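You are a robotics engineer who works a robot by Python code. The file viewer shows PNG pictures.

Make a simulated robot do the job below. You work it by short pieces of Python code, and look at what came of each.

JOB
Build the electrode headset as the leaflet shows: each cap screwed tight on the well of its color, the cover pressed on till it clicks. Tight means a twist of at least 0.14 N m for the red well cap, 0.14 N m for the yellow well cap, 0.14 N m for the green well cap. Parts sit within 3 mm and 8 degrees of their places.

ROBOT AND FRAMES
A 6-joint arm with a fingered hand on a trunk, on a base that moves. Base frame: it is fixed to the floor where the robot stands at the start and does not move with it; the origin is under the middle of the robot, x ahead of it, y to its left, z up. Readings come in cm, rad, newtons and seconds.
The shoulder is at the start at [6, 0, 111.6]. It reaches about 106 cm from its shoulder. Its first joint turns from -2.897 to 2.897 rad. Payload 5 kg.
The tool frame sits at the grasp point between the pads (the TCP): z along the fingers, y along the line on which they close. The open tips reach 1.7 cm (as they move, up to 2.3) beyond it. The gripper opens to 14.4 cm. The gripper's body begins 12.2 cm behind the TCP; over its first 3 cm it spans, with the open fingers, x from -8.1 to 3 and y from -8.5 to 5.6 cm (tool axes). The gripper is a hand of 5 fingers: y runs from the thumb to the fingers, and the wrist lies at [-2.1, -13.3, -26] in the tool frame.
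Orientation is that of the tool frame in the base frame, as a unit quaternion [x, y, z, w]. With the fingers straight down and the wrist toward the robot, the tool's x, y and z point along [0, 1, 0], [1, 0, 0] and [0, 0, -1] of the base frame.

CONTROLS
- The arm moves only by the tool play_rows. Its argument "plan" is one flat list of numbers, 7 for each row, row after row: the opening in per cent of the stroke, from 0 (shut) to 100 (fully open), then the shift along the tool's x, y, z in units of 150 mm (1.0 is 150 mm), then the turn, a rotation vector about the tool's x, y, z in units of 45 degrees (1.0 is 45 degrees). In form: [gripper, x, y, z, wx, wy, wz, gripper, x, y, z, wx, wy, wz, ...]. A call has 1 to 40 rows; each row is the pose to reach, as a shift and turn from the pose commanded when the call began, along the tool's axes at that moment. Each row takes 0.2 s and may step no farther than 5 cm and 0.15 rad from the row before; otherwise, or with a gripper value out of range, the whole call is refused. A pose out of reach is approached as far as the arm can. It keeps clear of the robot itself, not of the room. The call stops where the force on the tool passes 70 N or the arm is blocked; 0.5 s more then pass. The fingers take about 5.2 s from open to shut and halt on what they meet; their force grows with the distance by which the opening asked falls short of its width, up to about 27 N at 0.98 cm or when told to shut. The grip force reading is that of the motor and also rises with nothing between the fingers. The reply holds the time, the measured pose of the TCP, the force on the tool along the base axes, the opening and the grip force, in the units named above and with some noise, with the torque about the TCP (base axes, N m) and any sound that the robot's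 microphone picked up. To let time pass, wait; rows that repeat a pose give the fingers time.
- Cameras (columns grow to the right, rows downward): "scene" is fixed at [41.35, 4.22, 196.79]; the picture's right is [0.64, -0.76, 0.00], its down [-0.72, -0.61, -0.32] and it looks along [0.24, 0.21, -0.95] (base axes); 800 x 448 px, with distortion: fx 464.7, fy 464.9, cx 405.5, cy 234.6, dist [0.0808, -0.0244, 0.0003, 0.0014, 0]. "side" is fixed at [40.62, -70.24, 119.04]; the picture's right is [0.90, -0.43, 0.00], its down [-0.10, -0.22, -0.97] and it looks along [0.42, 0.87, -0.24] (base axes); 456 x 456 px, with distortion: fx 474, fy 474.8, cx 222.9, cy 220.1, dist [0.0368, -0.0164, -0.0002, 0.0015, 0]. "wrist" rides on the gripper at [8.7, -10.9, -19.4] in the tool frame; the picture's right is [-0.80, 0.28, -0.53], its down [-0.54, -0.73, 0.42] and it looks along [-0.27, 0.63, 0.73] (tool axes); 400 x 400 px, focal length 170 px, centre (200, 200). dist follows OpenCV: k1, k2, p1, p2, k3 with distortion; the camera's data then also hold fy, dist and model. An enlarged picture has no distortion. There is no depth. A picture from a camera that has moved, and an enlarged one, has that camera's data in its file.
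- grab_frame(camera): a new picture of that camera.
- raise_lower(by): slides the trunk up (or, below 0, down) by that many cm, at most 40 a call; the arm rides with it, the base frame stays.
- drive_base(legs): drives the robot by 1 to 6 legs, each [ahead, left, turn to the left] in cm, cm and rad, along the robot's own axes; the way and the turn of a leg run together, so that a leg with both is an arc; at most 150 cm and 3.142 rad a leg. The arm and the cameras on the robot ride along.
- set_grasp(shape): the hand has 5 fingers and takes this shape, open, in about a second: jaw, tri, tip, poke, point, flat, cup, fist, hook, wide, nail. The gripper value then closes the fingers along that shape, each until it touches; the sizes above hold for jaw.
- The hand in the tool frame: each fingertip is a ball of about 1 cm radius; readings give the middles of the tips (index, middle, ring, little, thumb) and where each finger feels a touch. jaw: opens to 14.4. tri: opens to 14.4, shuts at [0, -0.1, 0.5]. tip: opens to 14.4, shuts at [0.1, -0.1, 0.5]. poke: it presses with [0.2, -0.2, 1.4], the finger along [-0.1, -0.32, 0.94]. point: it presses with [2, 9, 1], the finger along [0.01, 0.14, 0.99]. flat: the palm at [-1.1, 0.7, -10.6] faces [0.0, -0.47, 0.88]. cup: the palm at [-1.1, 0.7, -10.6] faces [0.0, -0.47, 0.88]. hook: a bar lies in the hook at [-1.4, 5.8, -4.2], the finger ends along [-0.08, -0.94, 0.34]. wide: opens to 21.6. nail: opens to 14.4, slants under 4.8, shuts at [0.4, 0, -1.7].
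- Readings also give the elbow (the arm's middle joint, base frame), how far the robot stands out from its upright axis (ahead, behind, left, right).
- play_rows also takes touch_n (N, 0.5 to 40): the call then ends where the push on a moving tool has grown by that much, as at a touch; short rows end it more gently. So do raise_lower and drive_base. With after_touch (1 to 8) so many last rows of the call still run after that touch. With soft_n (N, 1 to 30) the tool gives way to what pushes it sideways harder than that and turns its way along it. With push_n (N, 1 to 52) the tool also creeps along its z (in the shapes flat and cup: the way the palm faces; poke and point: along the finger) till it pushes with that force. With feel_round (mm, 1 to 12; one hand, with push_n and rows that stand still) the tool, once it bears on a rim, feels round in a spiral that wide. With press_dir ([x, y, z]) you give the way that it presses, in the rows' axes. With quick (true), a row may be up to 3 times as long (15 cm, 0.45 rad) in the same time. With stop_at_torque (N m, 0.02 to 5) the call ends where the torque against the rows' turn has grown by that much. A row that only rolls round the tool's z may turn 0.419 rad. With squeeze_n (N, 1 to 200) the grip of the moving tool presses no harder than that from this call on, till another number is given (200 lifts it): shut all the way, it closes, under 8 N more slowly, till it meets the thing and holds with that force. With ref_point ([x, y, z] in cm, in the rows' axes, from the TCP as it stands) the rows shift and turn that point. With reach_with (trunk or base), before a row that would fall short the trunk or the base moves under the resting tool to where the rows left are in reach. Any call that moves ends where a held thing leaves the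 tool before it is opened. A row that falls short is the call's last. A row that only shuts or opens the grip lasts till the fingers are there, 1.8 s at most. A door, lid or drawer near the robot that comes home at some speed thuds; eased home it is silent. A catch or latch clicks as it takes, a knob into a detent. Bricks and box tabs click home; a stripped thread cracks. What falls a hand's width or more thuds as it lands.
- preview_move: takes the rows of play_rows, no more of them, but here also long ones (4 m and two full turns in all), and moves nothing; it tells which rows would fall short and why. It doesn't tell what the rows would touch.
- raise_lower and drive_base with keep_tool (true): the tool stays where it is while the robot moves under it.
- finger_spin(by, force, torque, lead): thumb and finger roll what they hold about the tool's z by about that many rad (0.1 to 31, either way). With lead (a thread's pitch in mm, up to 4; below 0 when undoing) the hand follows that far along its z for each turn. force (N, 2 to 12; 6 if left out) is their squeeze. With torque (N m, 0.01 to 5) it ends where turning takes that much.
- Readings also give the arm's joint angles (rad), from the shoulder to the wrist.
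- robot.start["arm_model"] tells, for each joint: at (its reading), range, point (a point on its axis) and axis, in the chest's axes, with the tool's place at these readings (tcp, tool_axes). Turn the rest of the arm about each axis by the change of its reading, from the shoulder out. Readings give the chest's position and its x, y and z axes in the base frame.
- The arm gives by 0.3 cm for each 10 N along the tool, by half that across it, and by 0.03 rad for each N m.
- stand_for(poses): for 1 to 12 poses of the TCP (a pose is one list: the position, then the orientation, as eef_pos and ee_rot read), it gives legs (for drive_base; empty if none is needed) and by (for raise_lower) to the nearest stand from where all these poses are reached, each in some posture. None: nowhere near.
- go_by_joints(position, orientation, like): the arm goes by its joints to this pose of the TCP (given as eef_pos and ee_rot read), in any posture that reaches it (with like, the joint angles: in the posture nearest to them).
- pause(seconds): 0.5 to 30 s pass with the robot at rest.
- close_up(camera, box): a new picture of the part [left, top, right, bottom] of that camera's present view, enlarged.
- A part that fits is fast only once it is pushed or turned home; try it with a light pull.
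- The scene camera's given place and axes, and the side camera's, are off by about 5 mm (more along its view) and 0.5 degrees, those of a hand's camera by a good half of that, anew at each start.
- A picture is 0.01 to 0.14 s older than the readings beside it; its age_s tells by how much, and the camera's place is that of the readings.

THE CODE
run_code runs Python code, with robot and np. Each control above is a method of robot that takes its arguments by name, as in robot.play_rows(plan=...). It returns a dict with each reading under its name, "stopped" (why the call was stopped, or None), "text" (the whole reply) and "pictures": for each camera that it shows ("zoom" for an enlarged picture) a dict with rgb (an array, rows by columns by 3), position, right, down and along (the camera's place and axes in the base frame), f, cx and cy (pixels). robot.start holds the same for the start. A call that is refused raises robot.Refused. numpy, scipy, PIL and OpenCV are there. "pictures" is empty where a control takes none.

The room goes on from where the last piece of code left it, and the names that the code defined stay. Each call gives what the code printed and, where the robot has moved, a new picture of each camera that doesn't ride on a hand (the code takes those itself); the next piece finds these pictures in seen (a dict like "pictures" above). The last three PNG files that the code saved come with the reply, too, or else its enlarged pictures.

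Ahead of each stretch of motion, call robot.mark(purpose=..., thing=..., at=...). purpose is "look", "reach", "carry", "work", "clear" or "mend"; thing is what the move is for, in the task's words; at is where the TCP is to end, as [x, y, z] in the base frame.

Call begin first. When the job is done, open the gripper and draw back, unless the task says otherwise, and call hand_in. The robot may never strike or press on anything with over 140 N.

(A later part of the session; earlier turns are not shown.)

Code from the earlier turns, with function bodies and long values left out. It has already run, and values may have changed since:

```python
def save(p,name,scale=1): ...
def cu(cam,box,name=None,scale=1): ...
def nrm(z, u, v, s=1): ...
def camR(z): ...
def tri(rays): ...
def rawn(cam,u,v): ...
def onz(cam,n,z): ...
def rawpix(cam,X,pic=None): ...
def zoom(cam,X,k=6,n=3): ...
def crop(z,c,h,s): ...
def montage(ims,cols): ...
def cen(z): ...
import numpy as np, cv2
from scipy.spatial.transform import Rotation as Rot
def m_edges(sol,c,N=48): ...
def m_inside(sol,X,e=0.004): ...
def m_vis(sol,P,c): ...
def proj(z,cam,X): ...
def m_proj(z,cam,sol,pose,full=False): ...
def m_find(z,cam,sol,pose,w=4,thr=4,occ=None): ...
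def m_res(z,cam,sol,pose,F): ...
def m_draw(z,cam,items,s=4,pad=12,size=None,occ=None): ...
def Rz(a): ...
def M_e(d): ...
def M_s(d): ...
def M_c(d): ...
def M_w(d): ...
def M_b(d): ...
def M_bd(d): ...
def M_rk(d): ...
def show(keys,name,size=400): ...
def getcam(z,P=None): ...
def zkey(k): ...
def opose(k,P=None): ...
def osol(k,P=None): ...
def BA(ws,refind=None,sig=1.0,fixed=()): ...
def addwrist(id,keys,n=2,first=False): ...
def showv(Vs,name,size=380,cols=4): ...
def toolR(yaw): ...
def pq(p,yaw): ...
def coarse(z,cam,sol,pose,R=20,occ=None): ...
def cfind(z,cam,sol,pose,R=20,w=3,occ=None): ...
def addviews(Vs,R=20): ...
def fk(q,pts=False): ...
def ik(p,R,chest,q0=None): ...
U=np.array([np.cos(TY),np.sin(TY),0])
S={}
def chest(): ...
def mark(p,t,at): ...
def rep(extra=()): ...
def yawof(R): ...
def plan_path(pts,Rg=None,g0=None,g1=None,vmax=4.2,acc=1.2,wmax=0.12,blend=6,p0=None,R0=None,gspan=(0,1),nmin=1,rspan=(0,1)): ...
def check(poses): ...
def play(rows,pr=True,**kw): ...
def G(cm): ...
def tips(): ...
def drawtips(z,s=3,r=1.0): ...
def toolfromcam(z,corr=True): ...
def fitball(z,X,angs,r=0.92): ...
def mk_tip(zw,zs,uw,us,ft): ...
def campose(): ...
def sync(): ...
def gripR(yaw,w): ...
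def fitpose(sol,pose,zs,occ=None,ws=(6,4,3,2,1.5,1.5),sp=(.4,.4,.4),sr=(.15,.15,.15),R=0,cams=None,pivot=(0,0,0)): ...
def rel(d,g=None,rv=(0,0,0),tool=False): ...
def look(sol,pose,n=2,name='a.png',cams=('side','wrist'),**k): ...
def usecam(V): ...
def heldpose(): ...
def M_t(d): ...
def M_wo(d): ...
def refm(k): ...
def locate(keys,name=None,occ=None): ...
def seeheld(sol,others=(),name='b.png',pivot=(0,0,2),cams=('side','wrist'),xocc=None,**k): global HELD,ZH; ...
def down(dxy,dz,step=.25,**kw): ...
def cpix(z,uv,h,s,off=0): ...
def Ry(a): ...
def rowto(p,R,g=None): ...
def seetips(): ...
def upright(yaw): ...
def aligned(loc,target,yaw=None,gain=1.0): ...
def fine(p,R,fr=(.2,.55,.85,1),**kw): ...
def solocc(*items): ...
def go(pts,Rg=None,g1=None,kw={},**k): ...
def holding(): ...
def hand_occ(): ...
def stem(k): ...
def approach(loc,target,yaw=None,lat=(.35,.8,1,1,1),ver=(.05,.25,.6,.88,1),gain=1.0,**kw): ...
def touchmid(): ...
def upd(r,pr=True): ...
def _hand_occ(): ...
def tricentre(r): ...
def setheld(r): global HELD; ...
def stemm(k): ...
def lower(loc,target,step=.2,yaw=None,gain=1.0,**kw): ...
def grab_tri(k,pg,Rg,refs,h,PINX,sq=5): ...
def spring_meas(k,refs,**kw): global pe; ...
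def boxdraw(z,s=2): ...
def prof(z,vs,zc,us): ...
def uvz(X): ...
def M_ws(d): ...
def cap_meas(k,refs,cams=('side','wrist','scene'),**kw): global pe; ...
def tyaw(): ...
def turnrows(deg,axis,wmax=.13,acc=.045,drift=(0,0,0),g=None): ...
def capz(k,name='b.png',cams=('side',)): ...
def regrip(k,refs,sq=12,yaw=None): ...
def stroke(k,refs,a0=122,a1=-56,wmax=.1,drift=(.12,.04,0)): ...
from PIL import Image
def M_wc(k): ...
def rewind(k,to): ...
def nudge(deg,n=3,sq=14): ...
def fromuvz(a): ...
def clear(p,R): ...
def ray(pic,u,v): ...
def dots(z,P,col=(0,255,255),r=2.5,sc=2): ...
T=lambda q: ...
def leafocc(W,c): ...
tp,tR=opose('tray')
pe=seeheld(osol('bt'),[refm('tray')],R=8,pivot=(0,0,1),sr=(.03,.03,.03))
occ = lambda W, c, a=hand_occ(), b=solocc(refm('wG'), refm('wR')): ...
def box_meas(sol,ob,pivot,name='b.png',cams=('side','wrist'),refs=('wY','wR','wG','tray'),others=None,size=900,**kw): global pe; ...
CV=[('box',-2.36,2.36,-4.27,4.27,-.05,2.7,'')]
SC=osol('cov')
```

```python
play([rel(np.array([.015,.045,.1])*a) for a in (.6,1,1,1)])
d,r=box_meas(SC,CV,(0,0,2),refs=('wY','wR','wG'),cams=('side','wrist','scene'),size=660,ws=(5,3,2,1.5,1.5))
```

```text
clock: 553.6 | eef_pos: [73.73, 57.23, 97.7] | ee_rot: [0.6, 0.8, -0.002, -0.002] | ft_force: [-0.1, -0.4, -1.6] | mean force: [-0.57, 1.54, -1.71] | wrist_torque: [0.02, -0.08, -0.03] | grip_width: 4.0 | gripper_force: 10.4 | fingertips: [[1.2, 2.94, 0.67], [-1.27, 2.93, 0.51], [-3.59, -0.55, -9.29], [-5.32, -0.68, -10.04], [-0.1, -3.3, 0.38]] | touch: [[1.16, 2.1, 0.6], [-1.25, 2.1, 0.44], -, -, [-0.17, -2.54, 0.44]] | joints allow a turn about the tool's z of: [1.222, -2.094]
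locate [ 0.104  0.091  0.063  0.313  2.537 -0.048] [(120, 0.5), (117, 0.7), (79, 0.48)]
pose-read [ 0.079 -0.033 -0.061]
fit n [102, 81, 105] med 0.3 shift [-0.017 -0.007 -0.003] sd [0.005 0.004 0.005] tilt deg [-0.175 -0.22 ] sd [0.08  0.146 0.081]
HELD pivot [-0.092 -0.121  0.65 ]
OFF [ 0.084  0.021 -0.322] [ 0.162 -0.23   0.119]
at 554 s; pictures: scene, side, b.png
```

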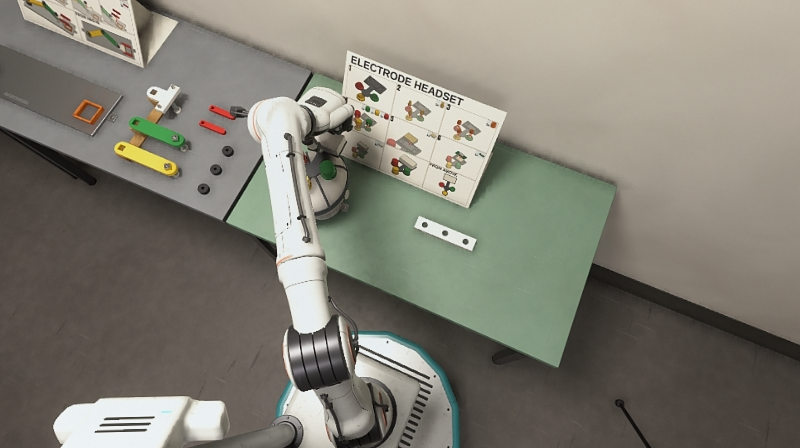

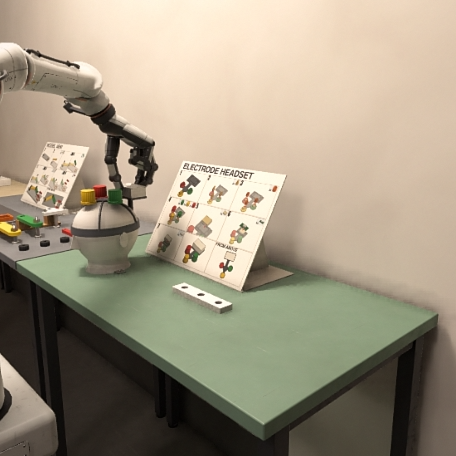

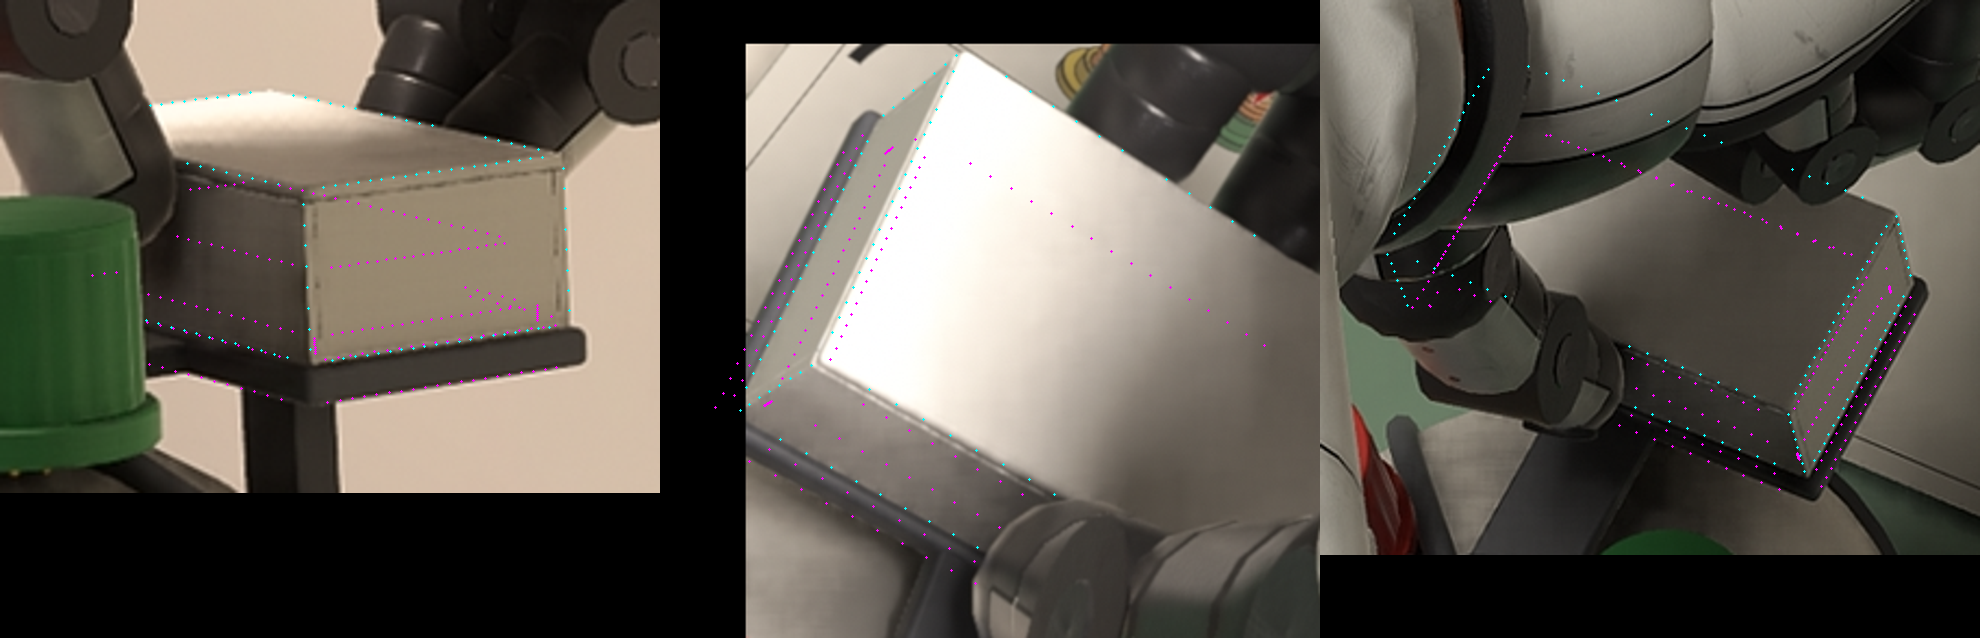

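```python
pend=fromuvz([78,8,108])
mark('clear','cover',pend)
play([rel([0,0,0],G(6.0))])
p0=S['p'].copy()
go([p0+[0,0,8],pend],None,G(10),gspan=(.25,1),blend=4)
zs=[zoom('side',tp+[0,0,1]),zoom('scene',tp+[0,0,1])]
occ=solocc(refm('wG'),refm('wR'))
pf=fitpose(SC,pe,zs,occ,ws=(3,2,1.5),sr=(.02,.02,.02),pivot=(0,0,2));print('cover',tR.T@(pf[0]-tp),np.degrees(Rot.from_matrix(tR.T@pf[1]).as_rotvec()))
for k in ('wY','wR','wG'): capz(k,name='c.png')
zr=[zoom('side',opose('rk')[0]),zoom('scene',opose('rk')[0])]
pr=fitpose(osol('rk'),opose('rk'),zr,None,ws=(3,2,1.5));print('rack moved',pr[0]-opose('rk')[0])
z1=zoom('scene',tp-6*U,k=7);z2=zoom('side',tp-6*U+[0,0,-1],k=6)
Image.fromarray(z1['rgb']).resize((1200,672),Image.LANCZOS).save('a.png');Image.fromarray(z2['rgb']).resize((900,900),Image.LANCZOS).save('b.png')
z3=zoom('scene',fromuvz([99,16,88]),k=2.7);Image.fromarray(z3['rgb']).resize((1600,896),Image.LANCZOS).save('c.png')
```

```text
clock: 555.3 | eef_pos: [73.55, 57.29, 97.75] | ee_rot: [0.6, 0.8, -0.002, -0.001] | ft_force: [-0.2, -0.1, -0.5] | mean force: [-0.02, -0.27, -0.68] | wrist_torque: [0.02, -0.03, -0.01] | grip_width: 5.97 | gripper_force: 0.0 | fingertips: [[1.38, 3.98, 0.55], [-1.19, 4.06, 0.59], [-3.52, -0.93, -7.95], [-5.18, -1.01, -8.81], [0.02, -4.09, 0.43]] | joints allow a turn about the tool's z of: [1.222, -2.094]
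rows 12 err 0.0 qmin [-0.655 -0.303  1.276 -0.797  1.223 -0.163] qmax [-0.175  0.216  1.709 -0.484  1.4    0.454] step 0.1
clock: 558.2 | eef_pos: [72.41, 29.87, 108.19] | ee_rot: [0.6, 0.8, 0.0, -0.002] | ft_force: [0.1, -0.4, 0.8] | wrist_torque: [-0.01, -0.01, 0.01] | grip_width: 9.95 | gripper_force: 0.0 | fingertips: [[1.35, 5.89, 0.56], [-1.1, 6.0, 0.58], [-3.44, -1.0, -7.87], [-5.03, -1.1, -8.79], [0.07, -6.11, 0.39]] | joints allow a turn about the tool's z of: [1.571, -1.92]
fit n [132, 142] med 0.2 shift [-0.    -0.04   0.013] sd [0.004 0.006 0.005] tilt deg [-0.023 -0.309] sd [0.071 0.13  0.088]
cover [ 0.069 -0.013 -0.309] [ 0.29  -0.109 -0.038]
fit n [97] med 0.36 shift [ 0.011 -0.004  0.013] sd [0.009 0.02  0.007] tilt deg [-0.334 -0.795] sd [0.226 0.214 0.573]
cap bottom -0.93
fit n [92] med 0.25 shift [ 0.004 -0.002 -0.012] sd [0.009 0.02  0.007] tilt deg [-0.154 -0.632] sd [0.242 0.233 0.573]
cap bottom -0.935
fit n [97] med 0.24 shift [-0.011  0.002  0.002] sd [0.009 0.02  0.007] tilt deg [-0.422 -0.43 ] sd [0.227 0.227 0.573]
cap bottom -0.927
fit n [224, 224] med 0.14 shift [ 0.006  0.002 -0.006] sd [0.005 0.004 0.003] tilt deg [ 0.03 -0.02] sd [0.047 0.135 0.04 ]
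rack moved [ 0.006  0.002 -0.006]
at 558 s; pictures: scene, side, a.png, b.png, c.png
```

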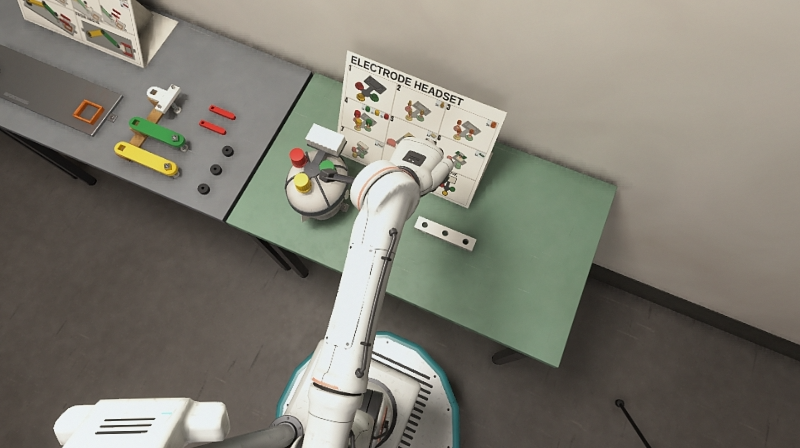

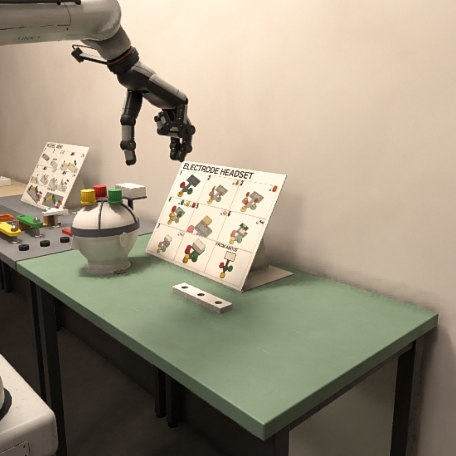

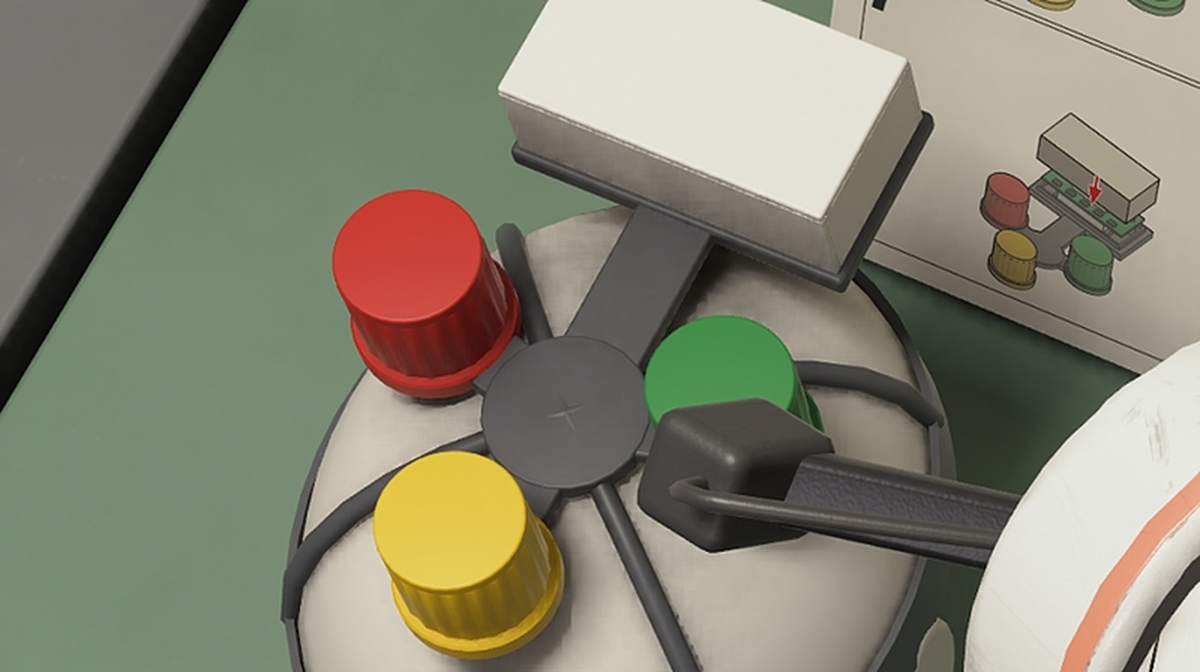

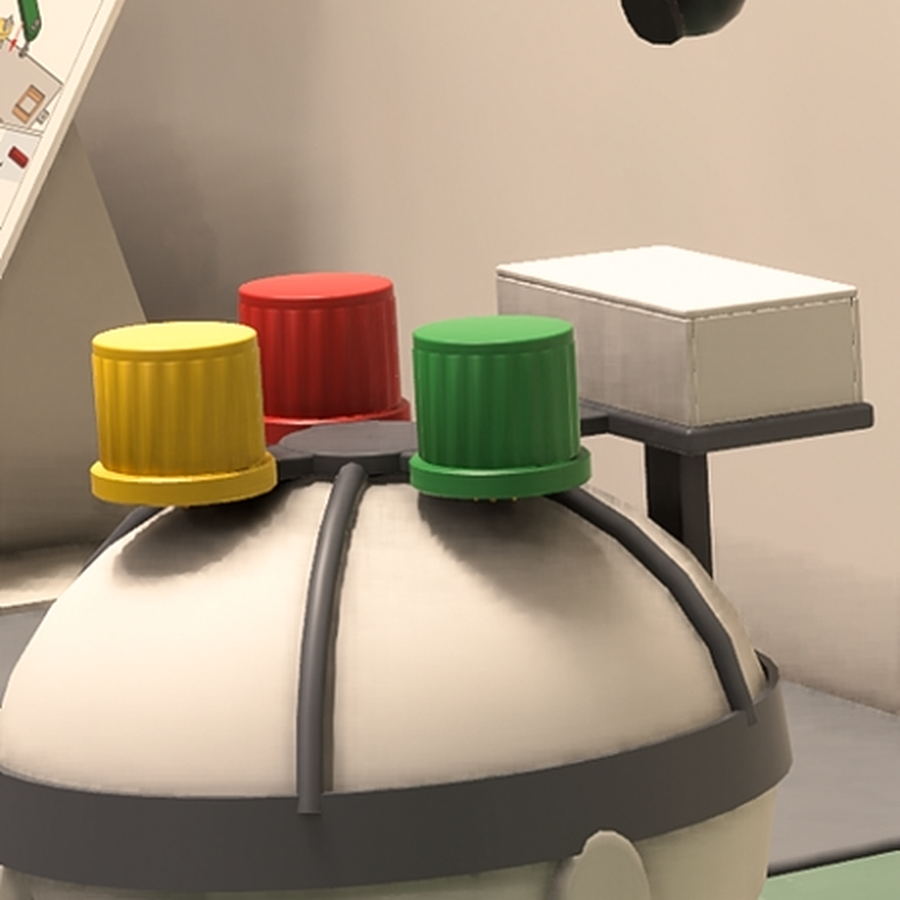

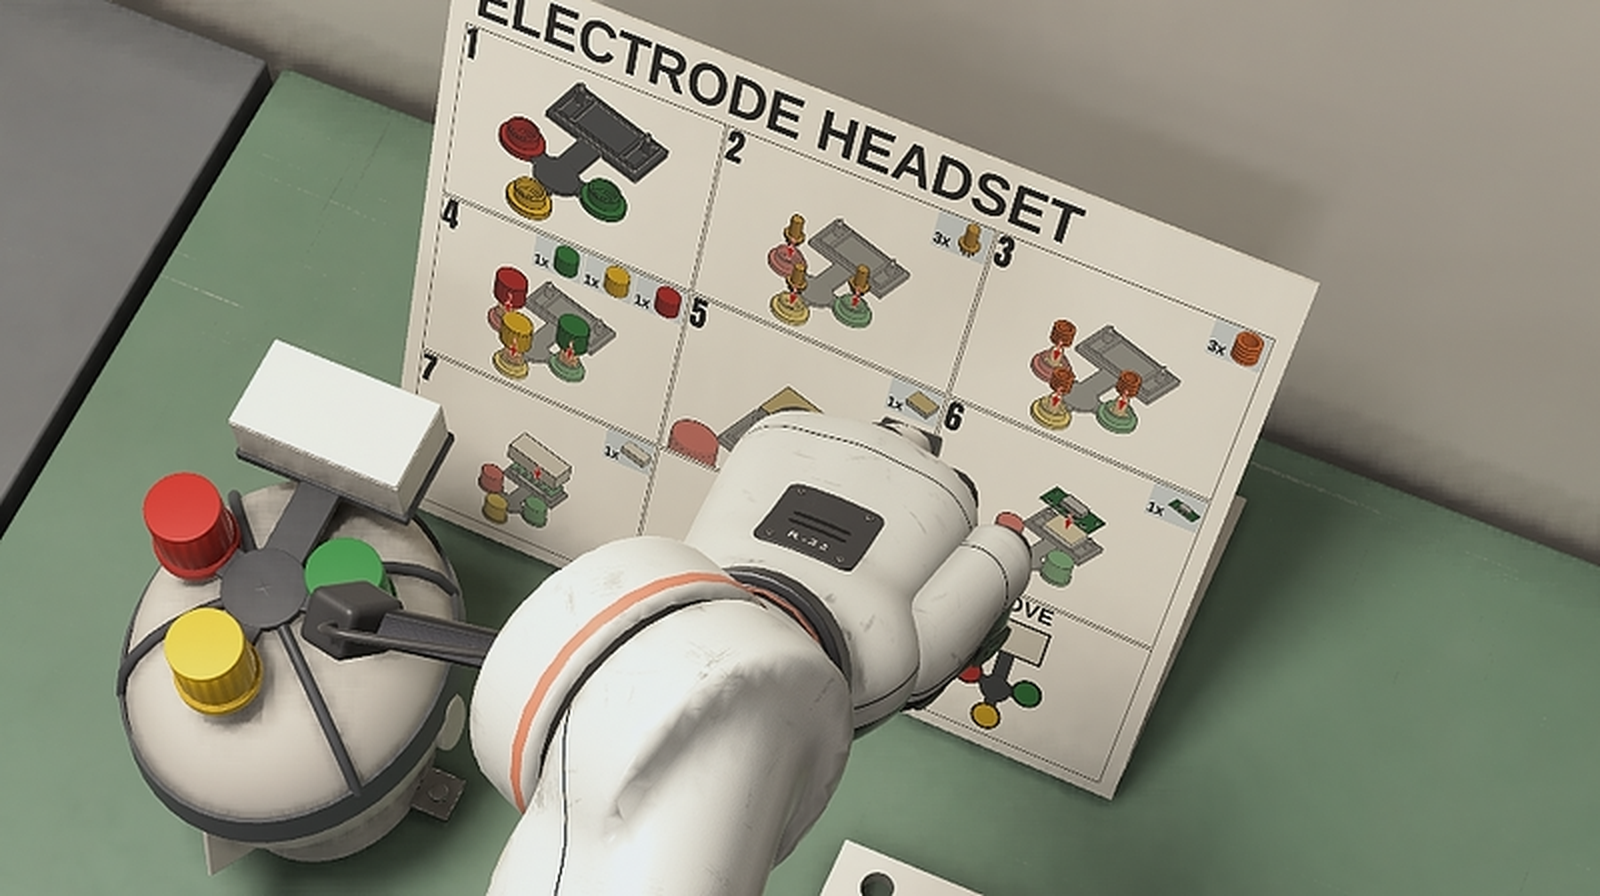

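Request:
hand_in()

```text
Handed in.
```

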